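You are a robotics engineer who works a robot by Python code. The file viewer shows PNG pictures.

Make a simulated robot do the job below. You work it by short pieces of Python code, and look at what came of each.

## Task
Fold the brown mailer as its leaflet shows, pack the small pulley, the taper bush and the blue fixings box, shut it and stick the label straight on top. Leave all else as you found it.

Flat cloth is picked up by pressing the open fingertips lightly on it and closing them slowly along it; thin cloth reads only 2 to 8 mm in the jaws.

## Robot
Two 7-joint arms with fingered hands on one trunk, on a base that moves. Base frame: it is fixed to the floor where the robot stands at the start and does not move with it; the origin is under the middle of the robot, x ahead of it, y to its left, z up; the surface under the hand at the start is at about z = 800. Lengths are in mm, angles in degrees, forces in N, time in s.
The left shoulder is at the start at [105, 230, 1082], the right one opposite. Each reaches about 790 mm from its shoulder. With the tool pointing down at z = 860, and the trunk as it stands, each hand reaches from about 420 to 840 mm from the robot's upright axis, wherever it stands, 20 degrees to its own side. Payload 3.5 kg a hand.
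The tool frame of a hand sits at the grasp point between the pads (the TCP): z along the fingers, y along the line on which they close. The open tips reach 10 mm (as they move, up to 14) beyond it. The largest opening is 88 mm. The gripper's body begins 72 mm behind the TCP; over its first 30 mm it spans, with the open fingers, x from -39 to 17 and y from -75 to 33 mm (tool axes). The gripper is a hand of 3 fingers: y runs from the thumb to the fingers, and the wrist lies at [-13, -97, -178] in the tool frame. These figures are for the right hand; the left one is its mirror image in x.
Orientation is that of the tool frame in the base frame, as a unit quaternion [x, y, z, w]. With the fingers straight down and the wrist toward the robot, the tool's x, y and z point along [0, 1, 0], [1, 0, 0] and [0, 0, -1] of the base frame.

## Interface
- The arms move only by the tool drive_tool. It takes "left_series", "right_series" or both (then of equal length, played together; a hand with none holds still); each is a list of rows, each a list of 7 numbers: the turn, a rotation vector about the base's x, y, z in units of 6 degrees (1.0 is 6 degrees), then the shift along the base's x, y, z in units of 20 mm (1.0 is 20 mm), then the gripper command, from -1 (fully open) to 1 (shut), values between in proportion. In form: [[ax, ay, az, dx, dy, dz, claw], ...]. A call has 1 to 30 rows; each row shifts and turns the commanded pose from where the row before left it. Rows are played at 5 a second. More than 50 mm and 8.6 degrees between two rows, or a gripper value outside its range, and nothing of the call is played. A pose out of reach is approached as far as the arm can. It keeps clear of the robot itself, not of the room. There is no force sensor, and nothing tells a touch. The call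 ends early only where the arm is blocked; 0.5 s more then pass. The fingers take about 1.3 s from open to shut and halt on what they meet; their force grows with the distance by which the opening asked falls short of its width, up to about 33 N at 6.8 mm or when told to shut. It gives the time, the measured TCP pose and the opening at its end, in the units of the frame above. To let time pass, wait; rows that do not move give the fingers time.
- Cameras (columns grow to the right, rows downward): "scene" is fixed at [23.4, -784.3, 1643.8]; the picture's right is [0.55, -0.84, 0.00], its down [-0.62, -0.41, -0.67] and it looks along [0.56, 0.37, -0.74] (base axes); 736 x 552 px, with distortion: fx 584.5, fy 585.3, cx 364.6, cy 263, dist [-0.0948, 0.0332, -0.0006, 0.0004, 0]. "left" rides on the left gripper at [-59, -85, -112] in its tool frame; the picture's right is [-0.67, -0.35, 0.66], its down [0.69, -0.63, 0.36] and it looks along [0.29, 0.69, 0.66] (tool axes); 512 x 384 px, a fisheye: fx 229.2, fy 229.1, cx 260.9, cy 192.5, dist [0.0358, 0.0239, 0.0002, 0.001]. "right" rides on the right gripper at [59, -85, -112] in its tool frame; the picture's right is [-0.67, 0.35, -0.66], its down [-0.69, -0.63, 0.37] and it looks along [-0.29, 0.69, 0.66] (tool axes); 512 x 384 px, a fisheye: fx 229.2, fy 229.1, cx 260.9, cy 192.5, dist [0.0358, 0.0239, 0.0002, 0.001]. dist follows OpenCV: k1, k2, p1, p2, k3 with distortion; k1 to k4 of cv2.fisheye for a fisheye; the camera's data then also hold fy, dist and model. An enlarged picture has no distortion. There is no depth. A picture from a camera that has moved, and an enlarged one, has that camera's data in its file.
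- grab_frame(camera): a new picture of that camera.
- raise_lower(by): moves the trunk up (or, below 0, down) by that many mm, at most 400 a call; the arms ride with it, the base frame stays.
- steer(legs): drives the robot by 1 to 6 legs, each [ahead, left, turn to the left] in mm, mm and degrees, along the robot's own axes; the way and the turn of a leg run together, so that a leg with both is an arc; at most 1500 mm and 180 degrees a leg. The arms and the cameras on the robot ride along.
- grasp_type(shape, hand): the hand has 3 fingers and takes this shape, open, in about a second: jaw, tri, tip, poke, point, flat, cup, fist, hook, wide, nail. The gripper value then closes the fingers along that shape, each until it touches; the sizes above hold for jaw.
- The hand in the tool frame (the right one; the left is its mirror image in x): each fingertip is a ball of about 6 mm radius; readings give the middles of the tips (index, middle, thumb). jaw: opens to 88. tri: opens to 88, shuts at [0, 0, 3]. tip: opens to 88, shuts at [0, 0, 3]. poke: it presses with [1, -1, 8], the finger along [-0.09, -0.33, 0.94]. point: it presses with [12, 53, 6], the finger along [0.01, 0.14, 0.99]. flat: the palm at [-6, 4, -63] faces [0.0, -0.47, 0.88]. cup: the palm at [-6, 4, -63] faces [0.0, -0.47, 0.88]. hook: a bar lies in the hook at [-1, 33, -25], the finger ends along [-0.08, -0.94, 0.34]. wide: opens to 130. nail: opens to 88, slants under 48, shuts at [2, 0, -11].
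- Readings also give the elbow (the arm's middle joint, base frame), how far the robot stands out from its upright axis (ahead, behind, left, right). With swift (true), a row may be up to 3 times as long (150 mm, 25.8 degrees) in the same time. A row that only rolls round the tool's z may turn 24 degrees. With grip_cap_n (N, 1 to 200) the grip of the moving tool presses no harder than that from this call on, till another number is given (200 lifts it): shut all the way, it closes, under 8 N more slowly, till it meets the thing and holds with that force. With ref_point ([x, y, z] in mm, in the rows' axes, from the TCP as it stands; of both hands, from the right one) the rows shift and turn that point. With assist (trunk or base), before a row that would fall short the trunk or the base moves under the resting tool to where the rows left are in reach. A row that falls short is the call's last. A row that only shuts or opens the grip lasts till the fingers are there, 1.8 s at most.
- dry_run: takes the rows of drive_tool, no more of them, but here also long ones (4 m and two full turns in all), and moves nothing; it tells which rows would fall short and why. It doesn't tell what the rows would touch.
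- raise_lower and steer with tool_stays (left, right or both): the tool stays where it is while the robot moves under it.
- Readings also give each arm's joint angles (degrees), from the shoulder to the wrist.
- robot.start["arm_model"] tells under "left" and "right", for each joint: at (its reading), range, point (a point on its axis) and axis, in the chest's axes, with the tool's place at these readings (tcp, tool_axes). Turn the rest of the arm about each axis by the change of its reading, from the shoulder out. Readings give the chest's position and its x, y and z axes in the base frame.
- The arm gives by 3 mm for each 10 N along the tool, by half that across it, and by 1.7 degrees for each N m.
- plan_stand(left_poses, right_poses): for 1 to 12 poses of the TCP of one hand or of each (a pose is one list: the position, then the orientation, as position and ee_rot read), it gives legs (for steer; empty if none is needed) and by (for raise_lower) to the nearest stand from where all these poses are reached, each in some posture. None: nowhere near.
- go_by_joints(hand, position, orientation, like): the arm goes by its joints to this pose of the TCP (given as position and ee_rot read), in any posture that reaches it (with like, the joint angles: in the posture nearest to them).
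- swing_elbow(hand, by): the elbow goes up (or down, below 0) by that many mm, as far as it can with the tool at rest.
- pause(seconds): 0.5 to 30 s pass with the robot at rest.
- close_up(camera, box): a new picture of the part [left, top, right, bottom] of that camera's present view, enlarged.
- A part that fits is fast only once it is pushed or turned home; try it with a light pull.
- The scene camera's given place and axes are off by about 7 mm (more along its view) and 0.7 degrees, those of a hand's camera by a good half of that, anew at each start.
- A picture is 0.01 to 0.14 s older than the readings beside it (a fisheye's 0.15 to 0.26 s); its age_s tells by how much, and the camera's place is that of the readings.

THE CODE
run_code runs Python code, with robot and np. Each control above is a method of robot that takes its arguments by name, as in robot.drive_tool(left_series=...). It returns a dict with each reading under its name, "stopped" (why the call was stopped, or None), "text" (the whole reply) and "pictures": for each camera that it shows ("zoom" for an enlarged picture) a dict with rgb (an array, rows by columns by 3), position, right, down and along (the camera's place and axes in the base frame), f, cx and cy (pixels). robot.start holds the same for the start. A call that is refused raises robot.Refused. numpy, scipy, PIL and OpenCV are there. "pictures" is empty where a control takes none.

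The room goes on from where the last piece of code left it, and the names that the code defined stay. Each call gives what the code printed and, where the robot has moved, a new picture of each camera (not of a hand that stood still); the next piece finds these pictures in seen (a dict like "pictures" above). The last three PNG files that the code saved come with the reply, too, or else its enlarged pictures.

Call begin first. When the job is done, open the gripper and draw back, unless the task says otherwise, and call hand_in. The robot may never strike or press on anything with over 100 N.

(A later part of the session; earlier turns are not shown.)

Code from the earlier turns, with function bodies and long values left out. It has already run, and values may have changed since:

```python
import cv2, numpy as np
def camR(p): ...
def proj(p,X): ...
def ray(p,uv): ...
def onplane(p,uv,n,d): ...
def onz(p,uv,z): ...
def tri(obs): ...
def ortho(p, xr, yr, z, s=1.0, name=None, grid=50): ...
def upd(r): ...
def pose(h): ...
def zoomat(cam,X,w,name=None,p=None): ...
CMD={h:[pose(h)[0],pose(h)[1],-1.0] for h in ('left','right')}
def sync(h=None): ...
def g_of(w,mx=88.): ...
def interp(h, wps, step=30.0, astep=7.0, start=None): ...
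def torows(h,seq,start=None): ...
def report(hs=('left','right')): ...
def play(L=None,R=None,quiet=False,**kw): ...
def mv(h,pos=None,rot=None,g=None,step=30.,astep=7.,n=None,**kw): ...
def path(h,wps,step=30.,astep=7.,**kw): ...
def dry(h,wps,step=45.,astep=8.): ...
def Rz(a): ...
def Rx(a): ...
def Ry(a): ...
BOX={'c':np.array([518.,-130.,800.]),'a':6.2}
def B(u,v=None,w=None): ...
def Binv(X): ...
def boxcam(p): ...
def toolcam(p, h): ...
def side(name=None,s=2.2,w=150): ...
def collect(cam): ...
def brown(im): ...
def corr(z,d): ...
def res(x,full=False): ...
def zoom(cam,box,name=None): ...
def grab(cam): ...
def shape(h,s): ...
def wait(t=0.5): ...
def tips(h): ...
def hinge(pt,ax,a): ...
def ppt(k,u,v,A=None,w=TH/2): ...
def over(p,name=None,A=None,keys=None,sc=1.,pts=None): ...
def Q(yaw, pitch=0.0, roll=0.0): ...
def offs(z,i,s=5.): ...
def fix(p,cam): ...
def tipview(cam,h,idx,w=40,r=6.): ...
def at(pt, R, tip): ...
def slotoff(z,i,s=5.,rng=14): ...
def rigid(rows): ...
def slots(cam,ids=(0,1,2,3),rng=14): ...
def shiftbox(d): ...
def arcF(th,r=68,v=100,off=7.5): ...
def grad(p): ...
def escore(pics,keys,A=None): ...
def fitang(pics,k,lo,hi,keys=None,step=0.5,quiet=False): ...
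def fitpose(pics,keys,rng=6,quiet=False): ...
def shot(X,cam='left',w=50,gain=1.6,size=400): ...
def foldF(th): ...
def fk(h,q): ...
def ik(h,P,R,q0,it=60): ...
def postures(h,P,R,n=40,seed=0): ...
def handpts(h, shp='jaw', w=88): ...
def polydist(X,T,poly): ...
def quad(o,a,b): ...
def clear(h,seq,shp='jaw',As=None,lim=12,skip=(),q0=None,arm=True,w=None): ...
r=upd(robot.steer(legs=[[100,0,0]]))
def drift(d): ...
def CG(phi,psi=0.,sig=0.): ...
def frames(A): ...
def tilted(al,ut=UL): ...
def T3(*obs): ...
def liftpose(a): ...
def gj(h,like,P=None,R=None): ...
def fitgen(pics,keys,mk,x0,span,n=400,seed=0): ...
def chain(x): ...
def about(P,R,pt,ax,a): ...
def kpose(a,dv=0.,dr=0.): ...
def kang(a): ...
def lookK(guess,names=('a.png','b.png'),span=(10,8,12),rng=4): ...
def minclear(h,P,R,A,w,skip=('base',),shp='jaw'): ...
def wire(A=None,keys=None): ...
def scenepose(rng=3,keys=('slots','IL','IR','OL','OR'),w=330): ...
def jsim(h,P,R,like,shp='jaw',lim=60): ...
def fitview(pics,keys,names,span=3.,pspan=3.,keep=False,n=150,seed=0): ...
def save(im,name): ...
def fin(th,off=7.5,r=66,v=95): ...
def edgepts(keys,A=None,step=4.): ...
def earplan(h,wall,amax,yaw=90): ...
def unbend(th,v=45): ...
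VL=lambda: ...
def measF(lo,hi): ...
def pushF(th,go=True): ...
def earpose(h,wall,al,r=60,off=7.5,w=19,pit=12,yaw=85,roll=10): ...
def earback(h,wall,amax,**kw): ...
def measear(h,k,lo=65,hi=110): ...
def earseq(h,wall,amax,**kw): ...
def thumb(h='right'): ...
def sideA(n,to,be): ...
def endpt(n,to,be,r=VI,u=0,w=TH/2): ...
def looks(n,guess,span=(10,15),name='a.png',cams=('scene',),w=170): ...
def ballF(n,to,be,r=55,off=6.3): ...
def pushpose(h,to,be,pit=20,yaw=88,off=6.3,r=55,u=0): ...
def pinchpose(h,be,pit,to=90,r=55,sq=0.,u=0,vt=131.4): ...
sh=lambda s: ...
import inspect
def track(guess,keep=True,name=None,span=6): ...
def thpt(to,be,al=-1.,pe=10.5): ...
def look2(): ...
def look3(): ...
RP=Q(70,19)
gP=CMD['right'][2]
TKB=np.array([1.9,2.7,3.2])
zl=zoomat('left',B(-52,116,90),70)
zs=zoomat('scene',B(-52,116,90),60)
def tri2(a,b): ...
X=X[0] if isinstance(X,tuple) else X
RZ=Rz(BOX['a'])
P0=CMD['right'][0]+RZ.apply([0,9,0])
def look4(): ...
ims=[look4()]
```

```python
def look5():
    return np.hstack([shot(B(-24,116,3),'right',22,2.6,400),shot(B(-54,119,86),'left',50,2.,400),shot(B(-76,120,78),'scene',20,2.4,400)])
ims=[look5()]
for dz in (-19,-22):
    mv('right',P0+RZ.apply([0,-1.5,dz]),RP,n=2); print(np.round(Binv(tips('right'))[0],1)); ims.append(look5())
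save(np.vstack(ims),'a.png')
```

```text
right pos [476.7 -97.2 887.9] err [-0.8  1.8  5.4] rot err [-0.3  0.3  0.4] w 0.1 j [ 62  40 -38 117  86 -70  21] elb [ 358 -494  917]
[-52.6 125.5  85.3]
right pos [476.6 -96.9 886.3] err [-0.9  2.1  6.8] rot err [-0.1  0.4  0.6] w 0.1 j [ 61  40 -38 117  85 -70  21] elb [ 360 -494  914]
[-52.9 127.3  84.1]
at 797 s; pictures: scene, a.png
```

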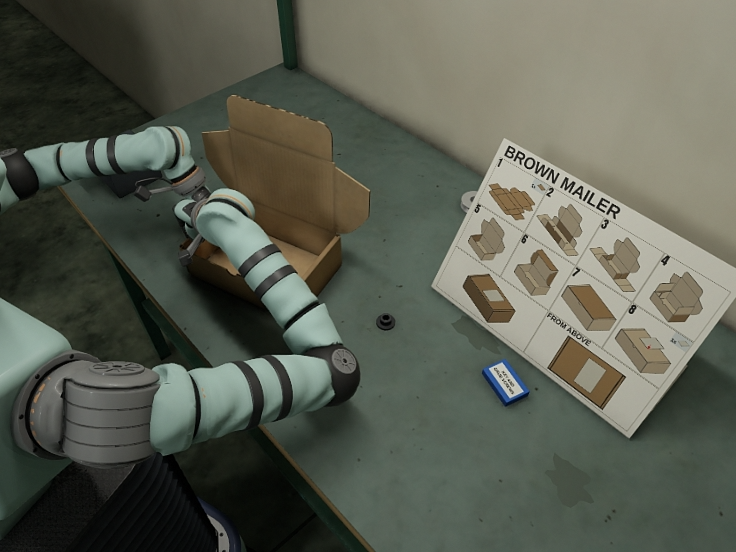

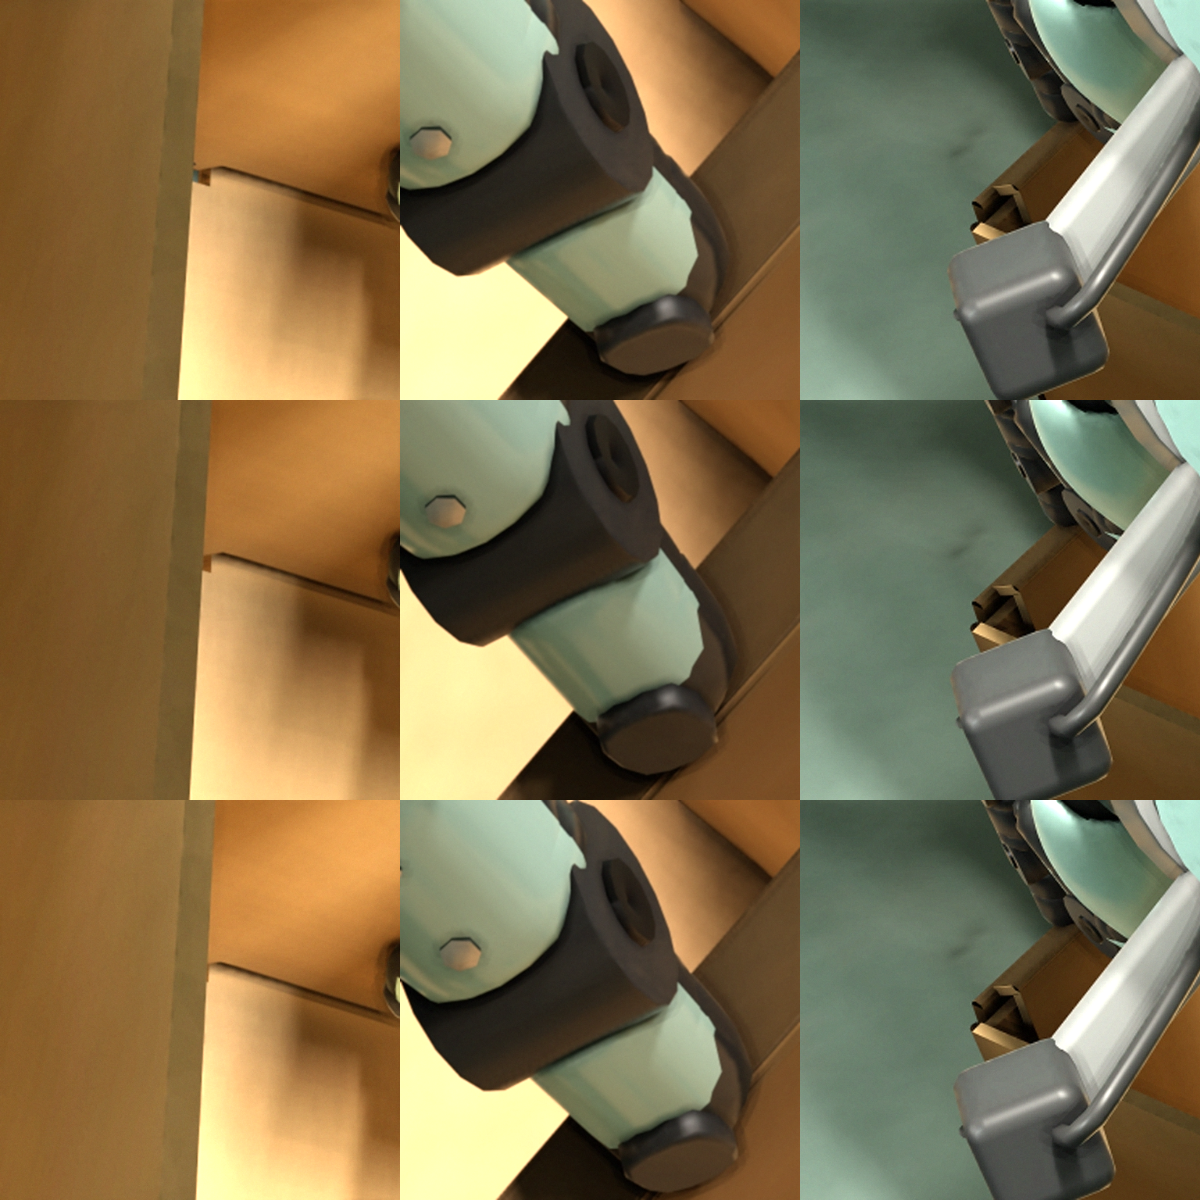

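```python
Pl,Rl,_=CMD['left']; Pl=Pl.copy()
def look6():
    return np.hstack([shot(B(-15,112,6),'right',45,2.4,500),shot(B(-76,118,70),'scene',30,2.4,500)])
ims=[look6()]
mv('left',Pl+[0,0,5],Rl,g_of(18),n=3); wait(.5); ims.append(look6()); print(np.round(Binv(tips('left')),1))
save(np.vstack(ims),'a.png')
```

```text
left pos [527.8 -93.8 825.9] err [-1.5  0.9 -3.9] rot err [ 0.  -0.2 -0. ] w 18.1 j [ 81  38 -56  88 113 -84  -6] elb [359 203 986]
[[ -5.9 108.6  20.1]
 [  7.8 107.6  20.5]
 [ -0.4 137.3  25. ]]
at 799 s; pictures: scene, left, a.png
```

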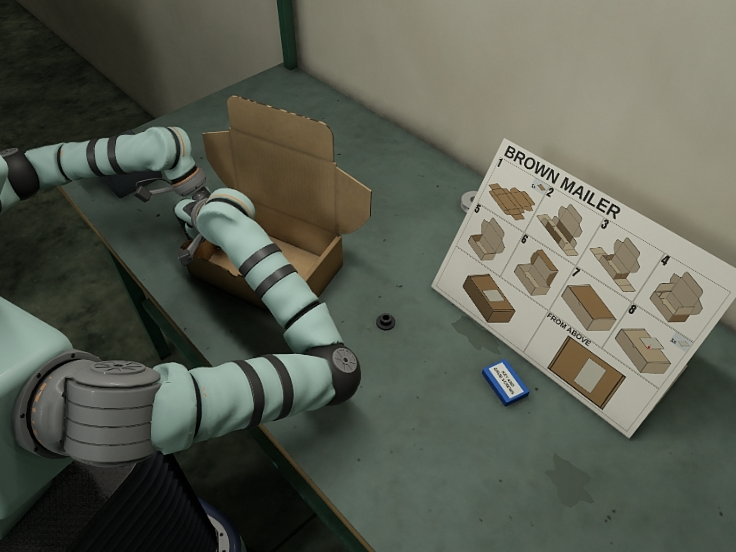

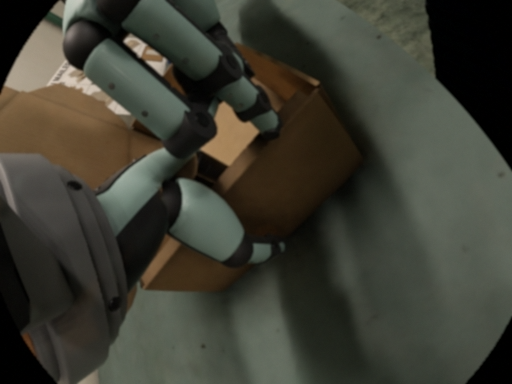

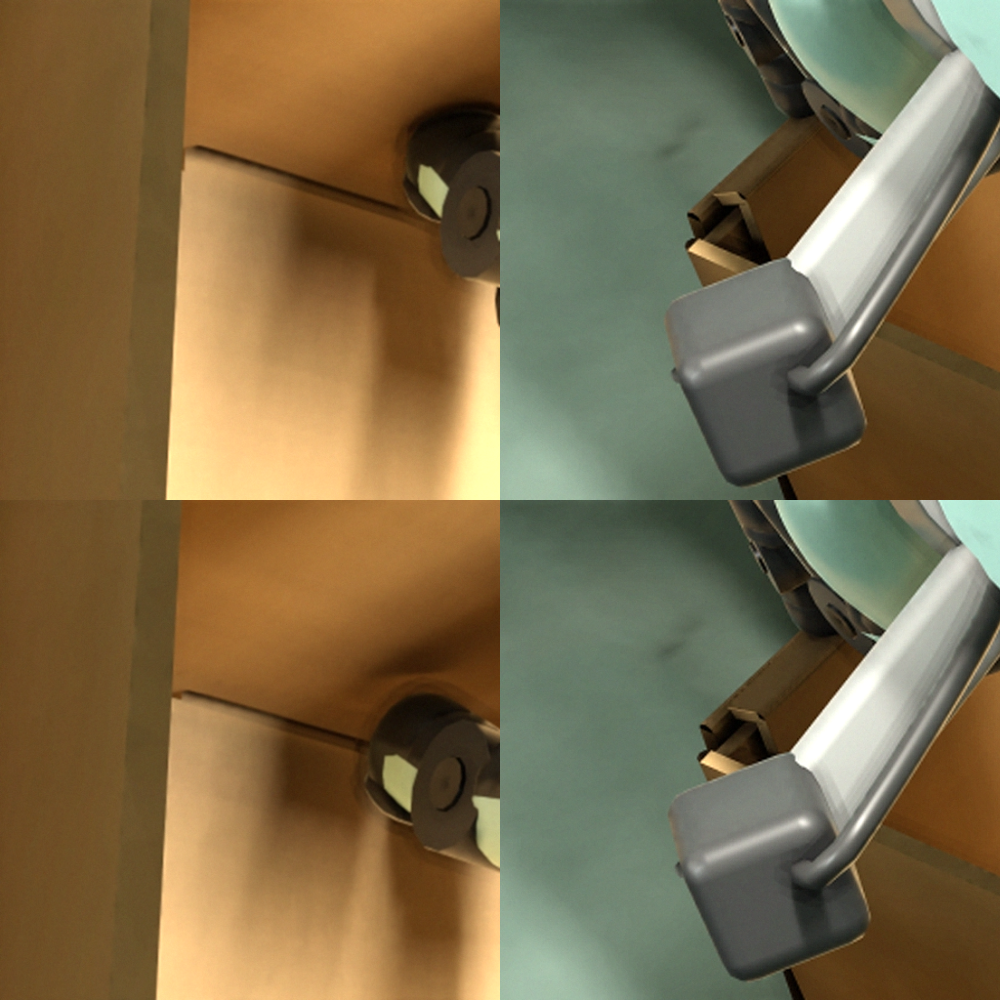

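```python
mv('left',Pl+[0,0,7],Rl,g_of(26),n=3); wait(.5); ims=[look6()]
mv('right',P0+RZ.apply([0,0,-13]),RP,n=3); mv('right',P0+RZ.apply([0,0,0]),RP,n=3); wait(.5); ims.append(look6())
save(np.vstack(ims),'a.png')
```

```text
left pos [528.8 -94.9 827.6] err [-0.5 -0.2 -4.2] rot err [ 0.  -0.2 -0.1] w 27.1 j [ 81  38 -56  88 113 -85  -6] elb [354 205 989]
right pos [476.9 -97.  888.1] err [-0.5  0.5 -0.4] rot err [-0.6  0.6  0.5] w 0.1 j [ 62  41 -38 117  86 -70  22] elb [ 360 -493  918]
right pos [476.  -96.4 900.7] err [-1.4  1.1 -0.8] rot err [-0.7  0.6  0.5] w 0.1 j [ 64  41 -38 117  87 -71  24] elb [ 370 -493  925]
at 804 s; pictures: scene, right, left, a.png
```

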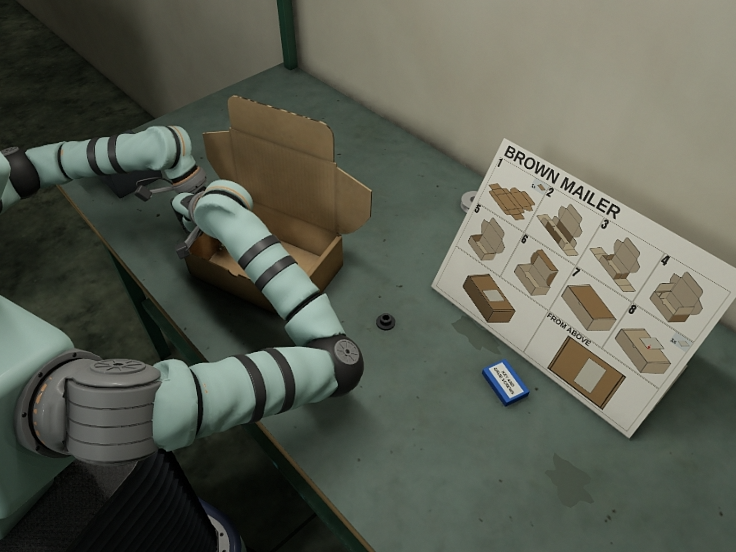

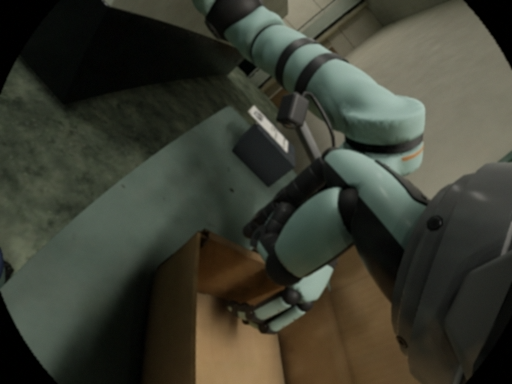

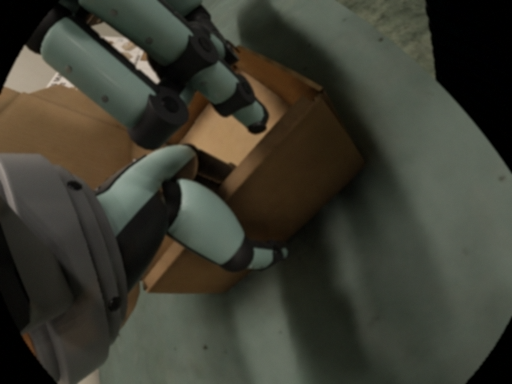

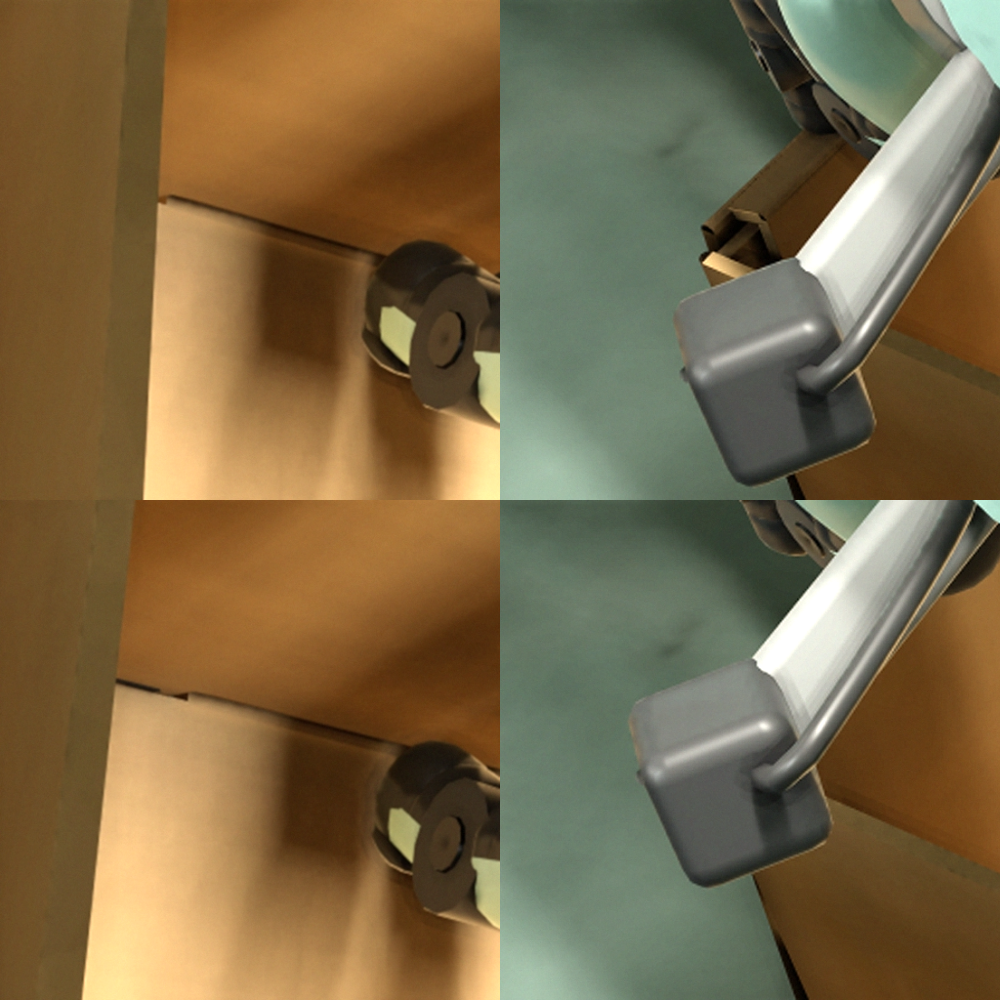

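```python
path('right',[(at([-50,60,125],RP,TKB),RP,gP),(at([10,20,110],Q(80,10),TKB),Q(80,10),gP)],step=25)
z1=zoomat('right',B(-42,114,4),50); z2=zoomat('scene',B(50,114,4),32)
save(np.hstack([cv2.resize(np.clip(z1['rgb']*2.3,0,255).astype(np.uint8),(600,600)),cv2.resize(np.clip(z2['rgb']*2.5,0,255).astype(np.uint8),(800,600))]),'a.png')
save(np.hstack([shot(B(-76,118,70),'scene',25,2.4,500),shot(B(76,118,70),'scene',25,2.4,500),shot(B(-76,-120,70),'scene',25,2.4,500)]),'b.png')
```

```text
right pos [ 549.4 -198.5  913.2] err [ 2.1 -0.1  0.1] rot err [-0.3  0.3  0.2] w 0.1 j [ 69  51 -33  98 120 -84  -4] elb [ 368 -529  974]
at 806 s; pictures: scene, right, a.png, b.png
```

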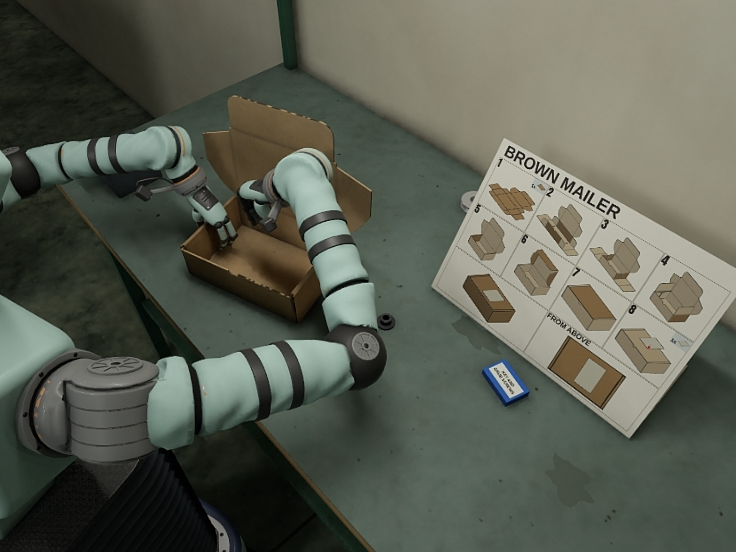

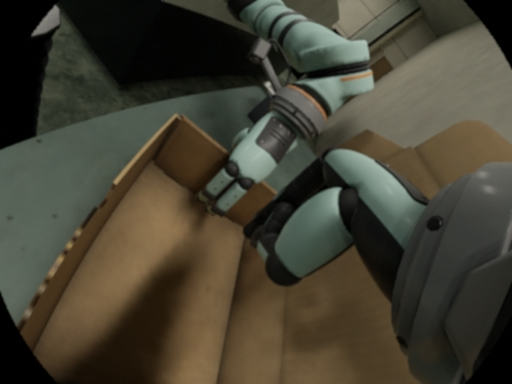

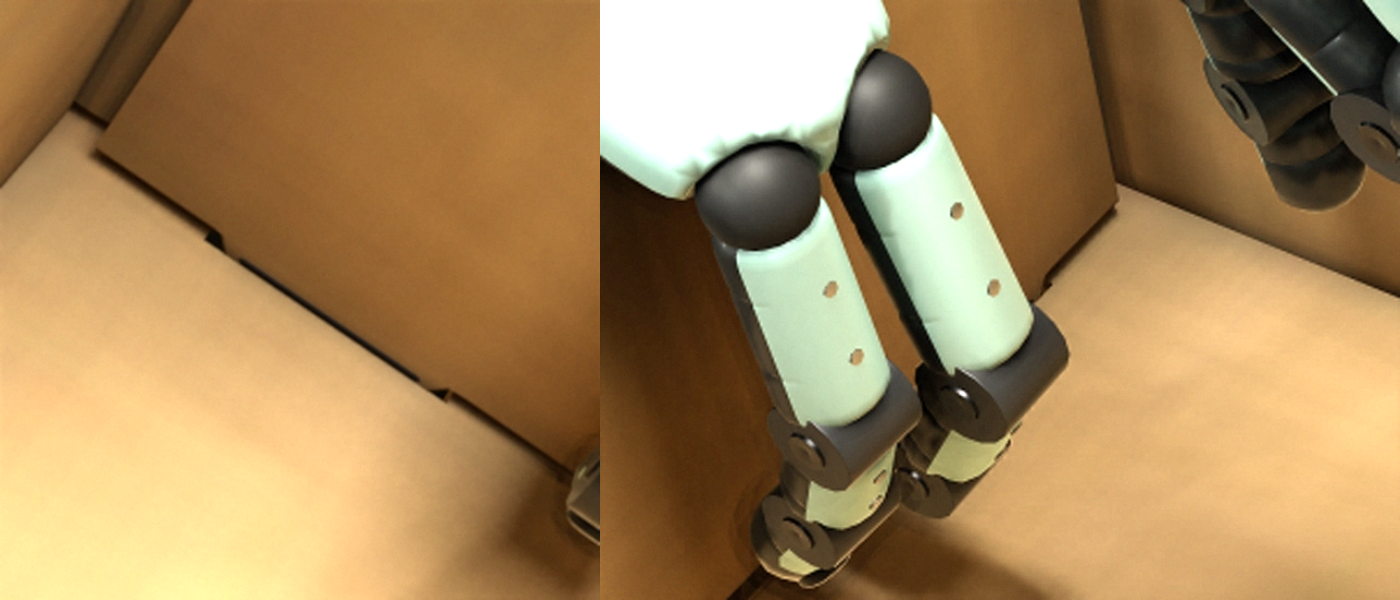

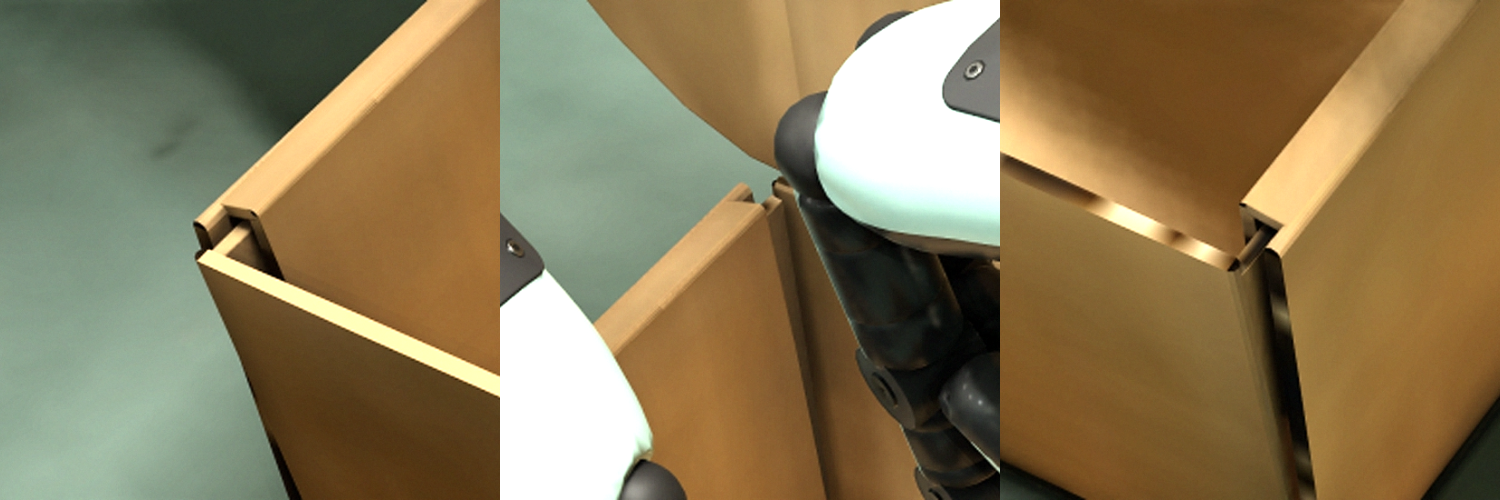

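```python
path('right',[(at([-30,-60,170],Q(60,10),TKB),Q(60,10),gP),(at([-80,-220,190],Q(40,10),TKB),Q(40,10),gP)],step=35)
mv('left',Pl+[0,0,8],Rl,g_of(44),n=3,grip_cap_n=200)
path('left',[(Pl+[0,0,50],Rl,g_of(44)),(Pl+[0,0,95],Rl,g_of(44))],step=20)
path('left',[(B(10,40,125),Q(-80,8),g_of(44))],step=30)
z1=zoomat('left',B(-42,-114,4),45); z2=zoomat('scene',B(50,114,4),32)
save(np.hstack([cv2.resize(np.clip(z1['rgb']*2.8,0,255).astype(np.uint8),(600,600)),cv2.resize(np.clip(z2['rgb']*2.5,0,255).astype(np.uint8),(800,600))]),'a.png')
```

```text
right pos [ 473.1 -444.2  992.8] err [ 1.7 -0.  -0.3] rot err [-0.2  0.6  0.2] w 0.1 j [  7  88  30 120 126 -75  15] elb [ 161 -681 1052]
left pos [527.3 -93.8 828.9] err [-2.   0.9 -3.9] rot err [ 0.1 -0.1 -0.2] w 42.8 j [ 81  40 -57  89 114 -84  -6] elb [355 208 992]
left pos [529.2 -94.  917.4] err [-0.1  0.7 -2.4] rot err [ 0.1 -0.1 -0.2] w 43.2 j [ 91  42 -56  89 124 -91   0] elb [ 366  206 1046]
left pos [ 543.7 -176.   923.8] err [-0.7 -1.  -1.6] rot err [ 0.3 -0.3 -0.2] w 43.2 j [ 88  35 -52  89 109 -73   6] elb [ 372  180 1018]
at 813 s; pictures: scene, right, left, a.png
```

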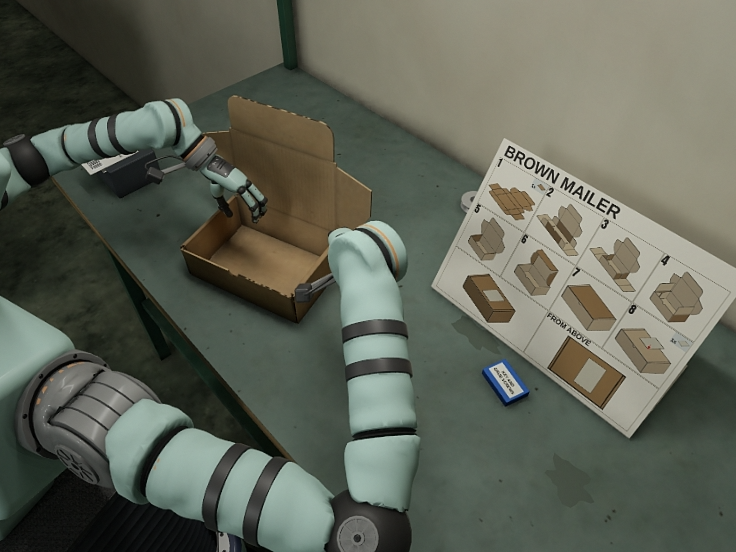

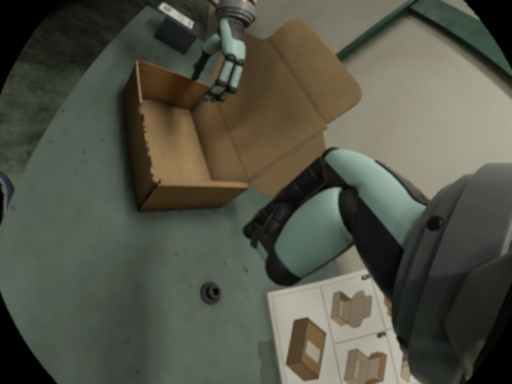

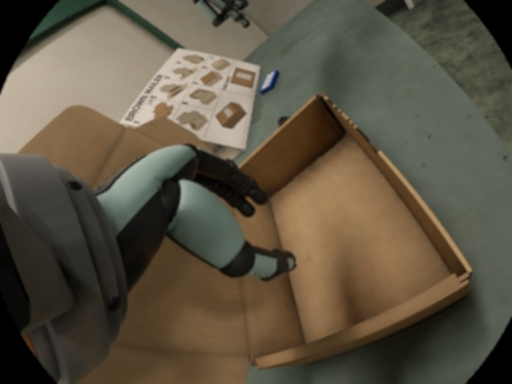

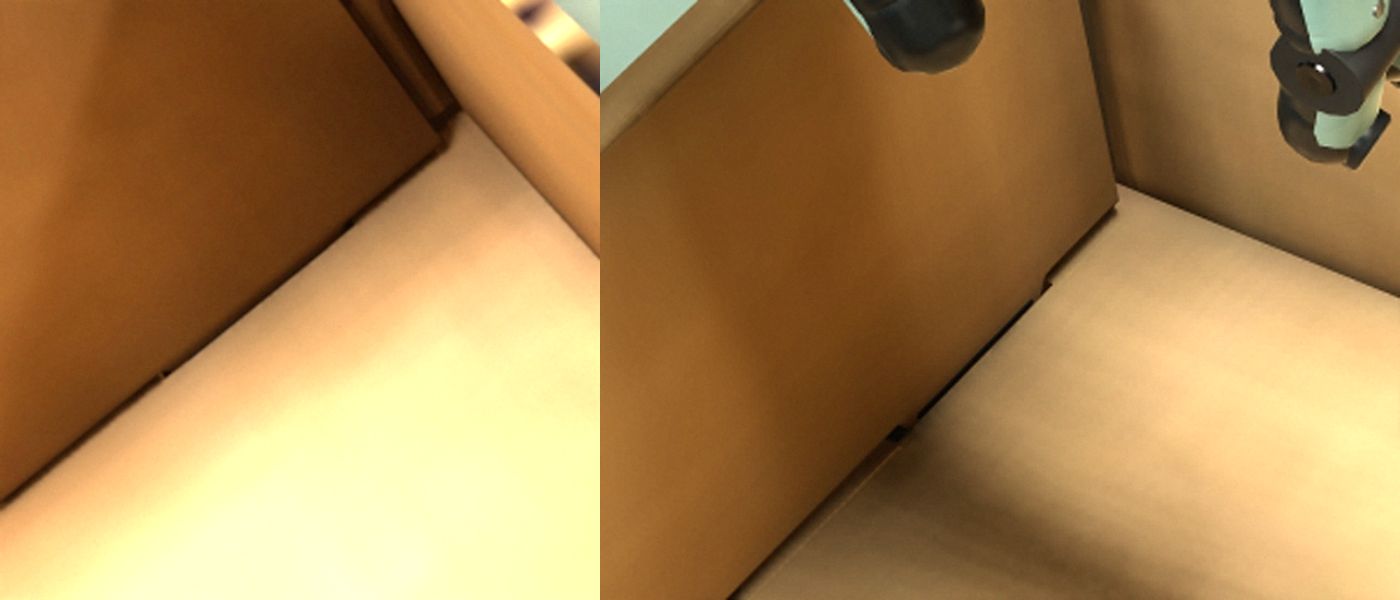

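```python
pz=zoomat('scene',B(0,0,40),220)
A,ims=fitview([pz],['base','F','OL','IL','RL','K','OR','RR'],['OL','F','K'],span=3,pspan=5,keep=True); save(ims[0],'b.png')
RL_=Q(-88,-4); TFB=np.array([2,6,3.])
path('left',[(at([0,100,115],RL_,TFB),RL_,g_of(10)),(at([0,116.5,101],RL_,TFB),RL_,1.)],step=22,grip_cap_n=20)
mv('right',at([-60,-30,150],Q(65,15),TKB),Q(65,15),gP)
print(np.round(Binv(tips('left')),1))
zr=zoomat('right',B(0,116,88),60); zs=zoomat('scene',B(0,116,88),45)
a=over(zr,keys=['RL'],sc=1.3,pts=list(tips('left'))); b=over(zs,keys=['RL'],sc=1.2,pts=list(tips('left')))
save(a,'a.png'); save(b,'c.png')
```

```text
view fit: shift [-1.3 -4.9  0.3] turn 0.22 {'OL': 89.1, 'F': 86.0, 'K': 88.0} score 548
left pos [523.7 -96.8 900.3] err [-1.4  2.1 -4.5] rot err [-0.1 -0.2  0. ] w 18.2 j [ 87  43 -54  92 120 -86   1] elb [ 359  219 1027]
right pos [ 480.1 -259.6  954.1] err [ 1.  -0.8  1.3] rot err [-0.7  0.4  0.3] w 0.1 j [ 57  73 -24 124 115 -67  12] elb [ 293 -623 1014]
[[-11.  124.9  98.3]
 [  4.9 122.5  96.2]
 [ -3.2 123.4  99. ]]
at 816 s; pictures: scene, right, left, b.png, a.png, c.png
```

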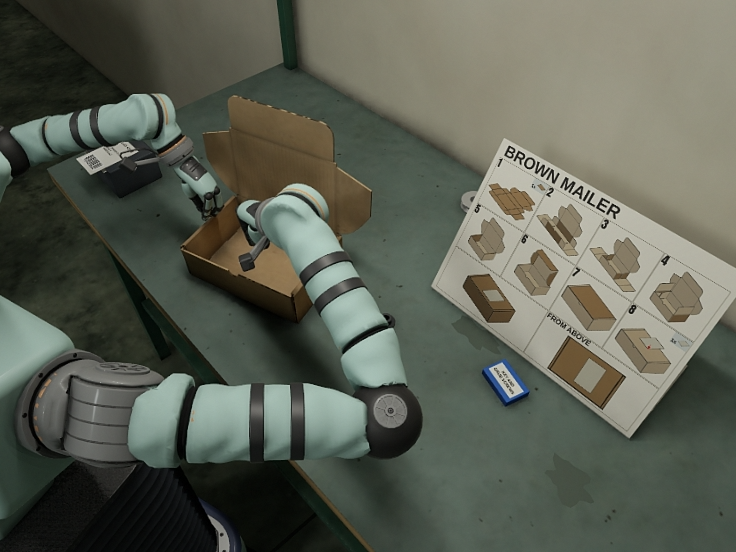

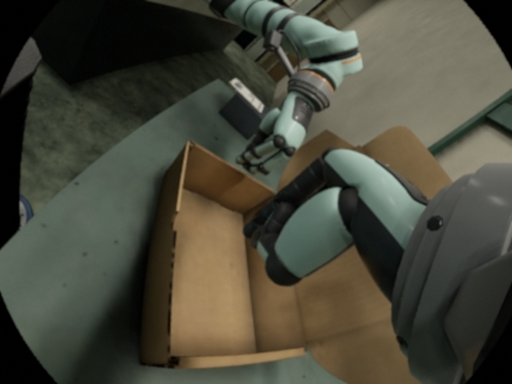

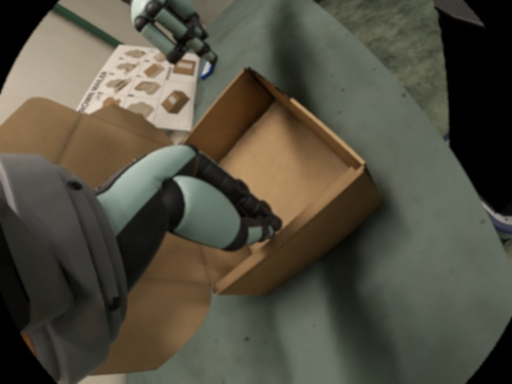

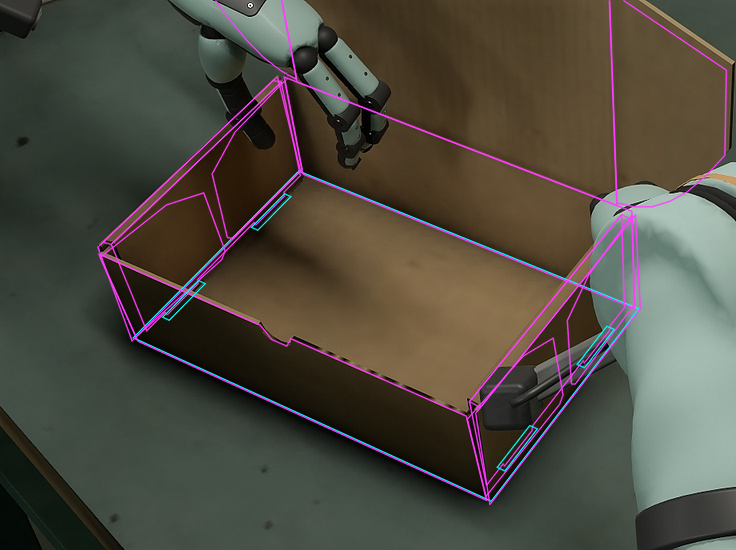

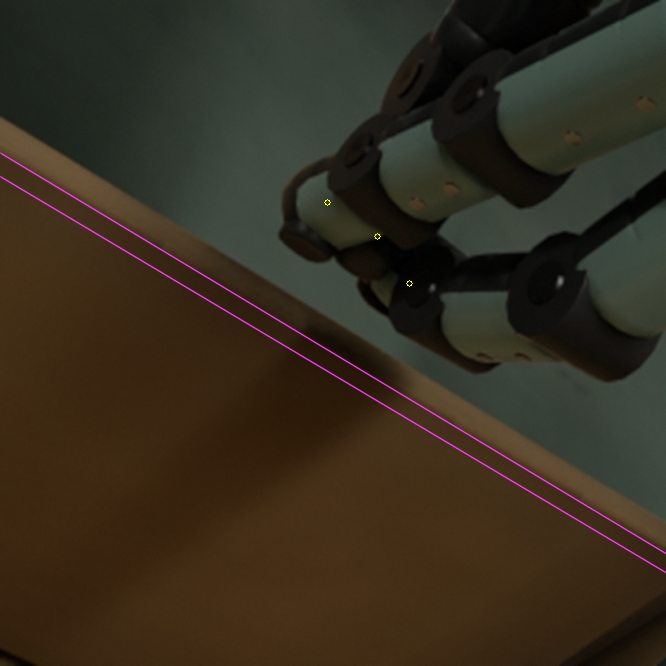

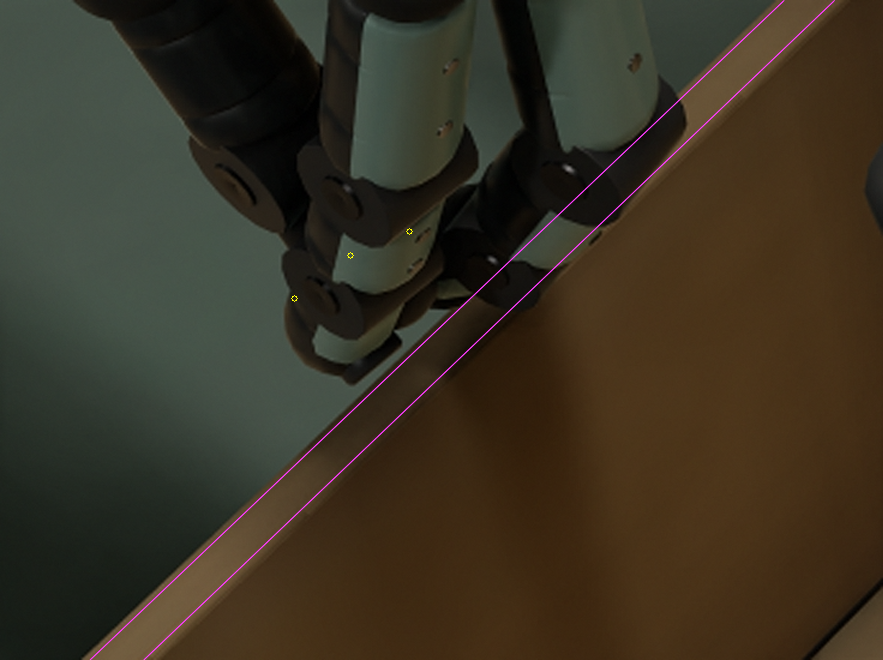

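```python
X,e=tri([(zr,(316/1.3,203/1.3)),(zs,(328/1.2,330/1.2))]); print('index',Binv(X),e)
def linevw(obs):
    M=[];b=[]
    for p,a1,a2 in obs:
        r1=ray(p,a1); r2=ray(p,a2); r1=np.array(r1).reshape(-1,3)[-1]; r2=np.array(r2).reshape(-1,3)[-1]
        n=RZ.inv().apply(np.cross(r1,r2)); n/=np.linalg.norm(n); o=Binv(p['position']); M.append(n[1:]); b.append(n@o)
    return np.linalg.lstsq(np.array(M),np.array(b),rcond=None)[0]
RZ=Rz(BOX['a'])
print('inner edge',linevw([(zr,(0,147/1.3),(666/1.3,545/1.3)),(zs,(158/1.2,658/1.2),(845/1.2,3/1.2))]))
print('outer edge',linevw([(zr,(0,118/1.3),(666/1.3,517/1.3)),(zs,(83/1.2,658/1.2),(778/1.2,2/1.2))]))
```

```text
index [-18.99 112.37 105.03] [0.7 0.7]
inner edge [106.83  92.26]
outer edge [115.72  89.92]
at 816 s; pictures: none, as the robot has not moved
```

```python
P0=CMD['left'][0]+RZ.apply([0,-6,0])
def look7():
    return np.hstack([shot(B(43,114,4),'scene',24,2.6,400),shot(B(-42,115,4),'right',40,2.4,400),shot(B(0,117,86),'scene',30,2.2,400)])
mv('left',P0,RL_,1.,n=2); ims=[look7()]
for dz in (-12,-17):
    mv('left',P0+[0,0,dz],RL_,1.,n=3); print(np.round(Binv(tips('left')),1)); ims.append(look7())
save(np.vstack(ims),'a.png')
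```

```text
left pos [ 522.5 -104.1  900.7] err [-3.1  0.8 -4.1] rot err [ 0.1  0.  -0.1] w 0.2 j [ 88  42 -55  92 120 -86   1] elb [ 362  214 1032]
left pos [ 522.8 -104.5  889.8] err [-2.8  0.4 -3. ] rot err [ 0.1  0.  -0.1] w 0.2 j [ 87  42 -55  92 118 -85   1] elb [ 357  212 1026]
[[ -9.9 118.9  88.4]
 [  4.2 116.   85.8]
 [ -3.6 115.8  89.1]]
left pos [ 523.  -104.4  886.1] err [-2.6  0.5 -1.7] rot err [0.1 0.  0. ] w 0.2 j [ 86  42 -55  92 118 -84   0] elb [ 362  212 1020]
[[ -9.3 119.9  83.7]
 [  4.9 117.4  82.2]
 [ -2.9 116.7  84.7]]
at 819 s; pictures: scene, left, a.png
```

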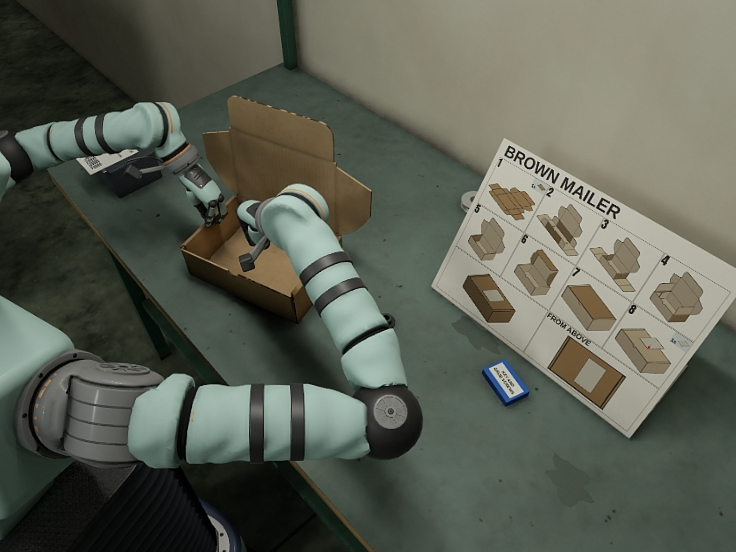

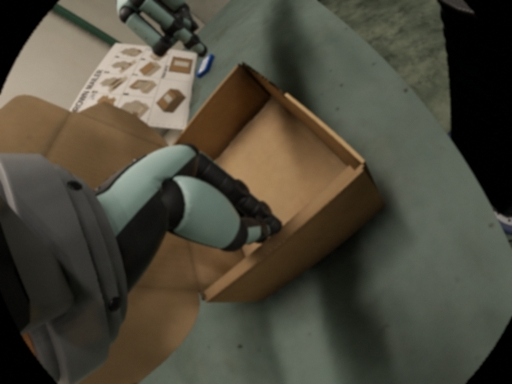

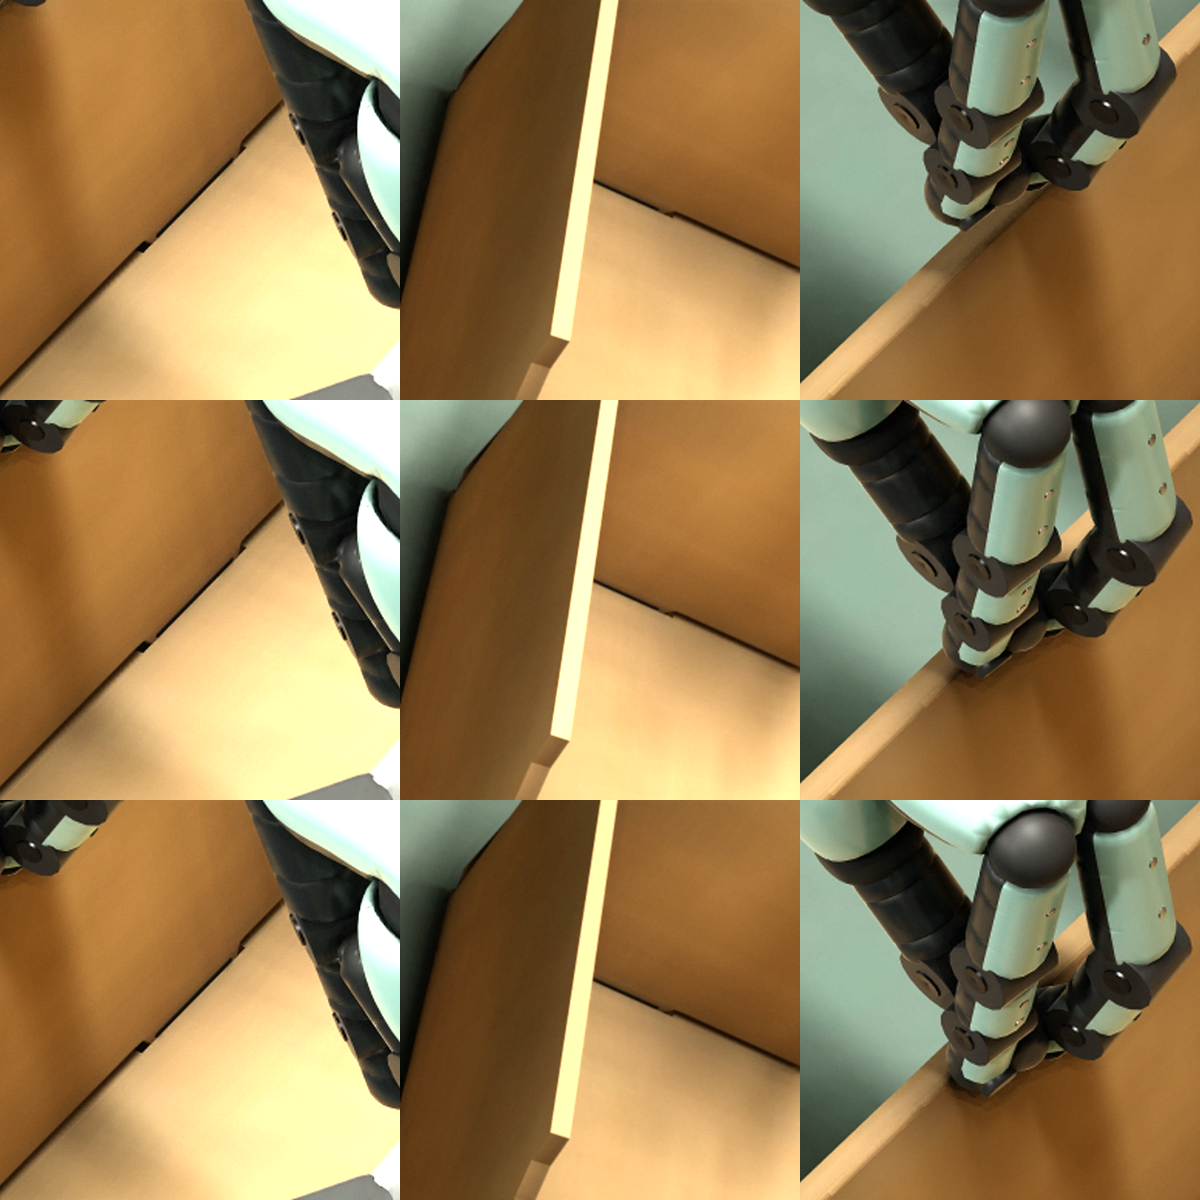

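```python
ims=[]
for dz in (-21,-25):
    mv('left',P0+RZ.apply([0,0.7,dz]),RL_,1.,n=3); print(np.round(Binv(tips('left')),1)); ims.append(look7())
save(np.vstack(ims),'a.png')
```

```text
left pos [ 524.3 -101.6  880.4] err [-1.2  2.6 -3.4] rot err [ 0.  -0.1  0. ] w 0.2 j [ 86  42 -55  92 118 -84   0] elb [ 355  215 1018]
[[ -8.3 120.4  78. ]
 [  6.  118.6  77.3]
 [ -0.8 119.7  80.2]]
left pos [ 523.6 -104.   877.1] err [-1.9  0.2 -2.7] rot err [ 0.  -0.1  0. ] w 0.2 j [ 85  41 -55  92 117 -84   0] elb [ 358  212 1014]
[[ -8.6 120.5  76. ]
 [  7.4 115.8  72.9]
 [ -1.4 115.7  77. ]]
at 821 s; pictures: scene, left, a.png
```

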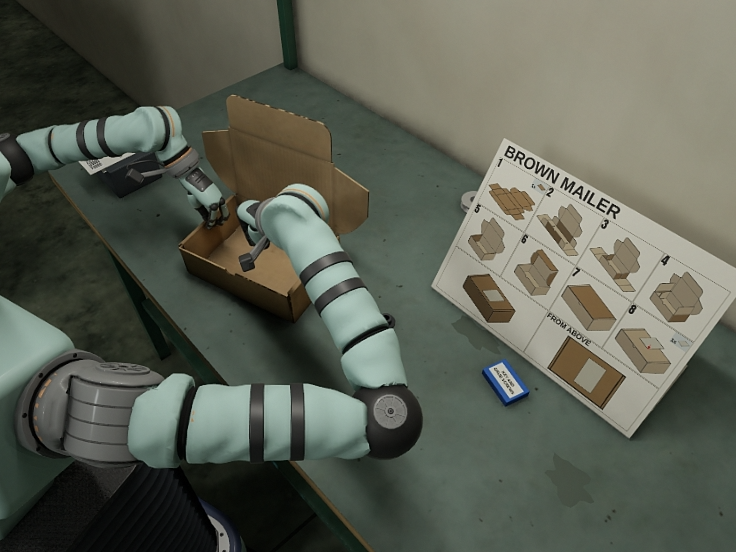

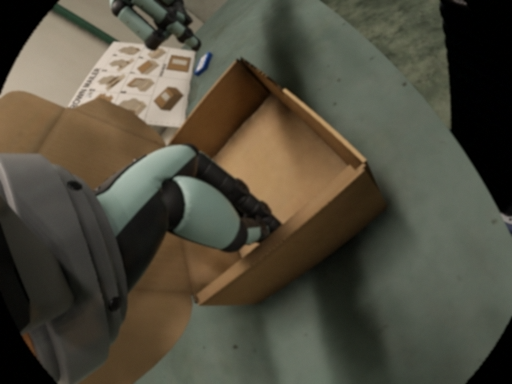

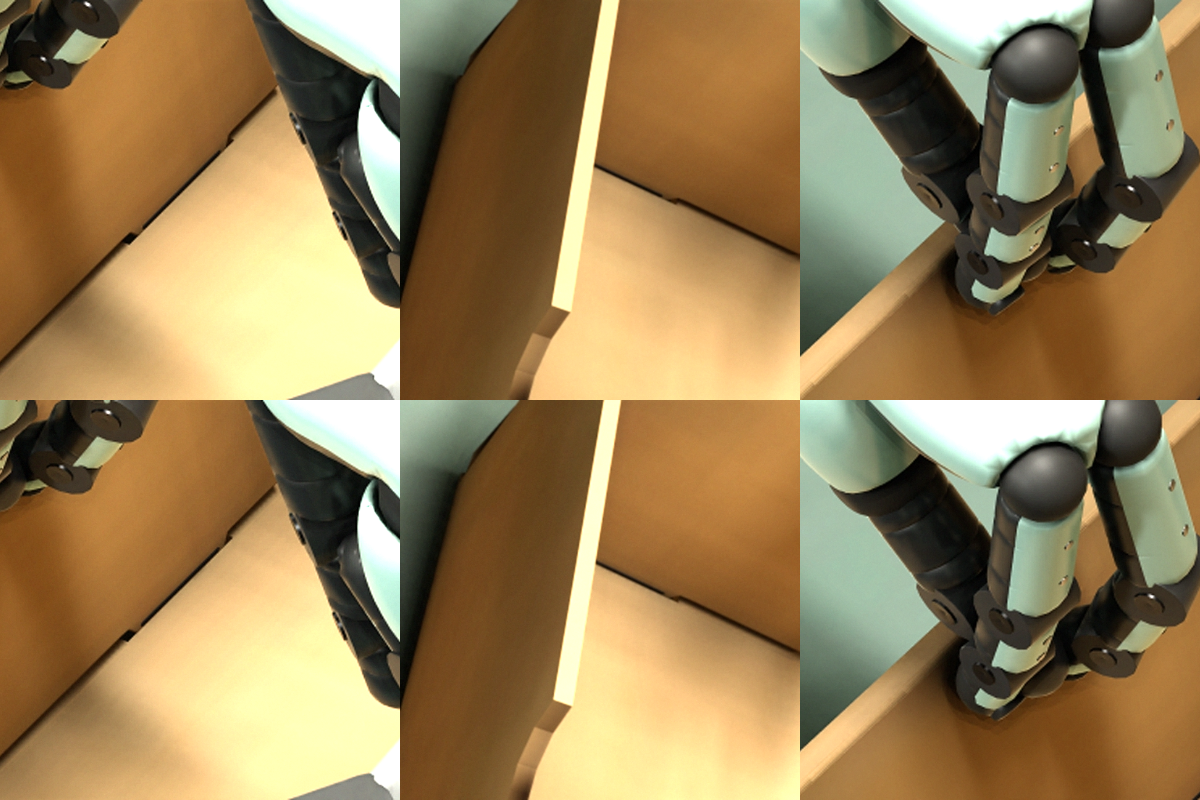

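```python
c_old=BOX['c'].copy()
mv('left',P0+RZ.apply([0,-2,-22]),RL_,1.,n=1,quiet=True); mv('left',P0+RZ.apply([0,-2,3]),RL_,1.,n=3)
pz=zoomat('scene',B(0,0,40),220)
A,ims=fitview([pz],['base','F','OL','IL','RL','K'],['OL','F','K'],span=3,pspan=7,keep=True); save(ims[0],'b.png')
RZ=Rz(BOX['a']); P0=at([0,116.5-6+3.5,101],RL_,TFB)
mv('left',P0+[0,0,-6],RL_,1.,n=3); print(np.round(Binv(tips('left')),1))
save(look7(),'a.png')
```

```text
left pos [ 524.  -105.1  904.8] err [-1.7  1.8 -3. ] rot err [ 0.  -0.2  0. ] w 0.2 j [ 88  42 -55  92 120 -86   2] elb [ 360  209 1029]
view fit: shift [1.5 4.4 0.2] turn -0.84 {'OL': 89.0, 'F': 85.5, 'K': 91.8} score 375
left pos [526.3 -96.3 896.4] err [-1.8  0.5 -2.4] rot err [ 0.  -0.1  0. ] w 0.2 j [ 87  43 -54  92 120 -86   0] elb [ 360  217 1028]
[[-10.7 124.3  95.2]
 [  5.3 119.3  93. ]
 [ -2.6 117.2  96.1]]
at 828 s; pictures: scene, left, b.png, a.png
```

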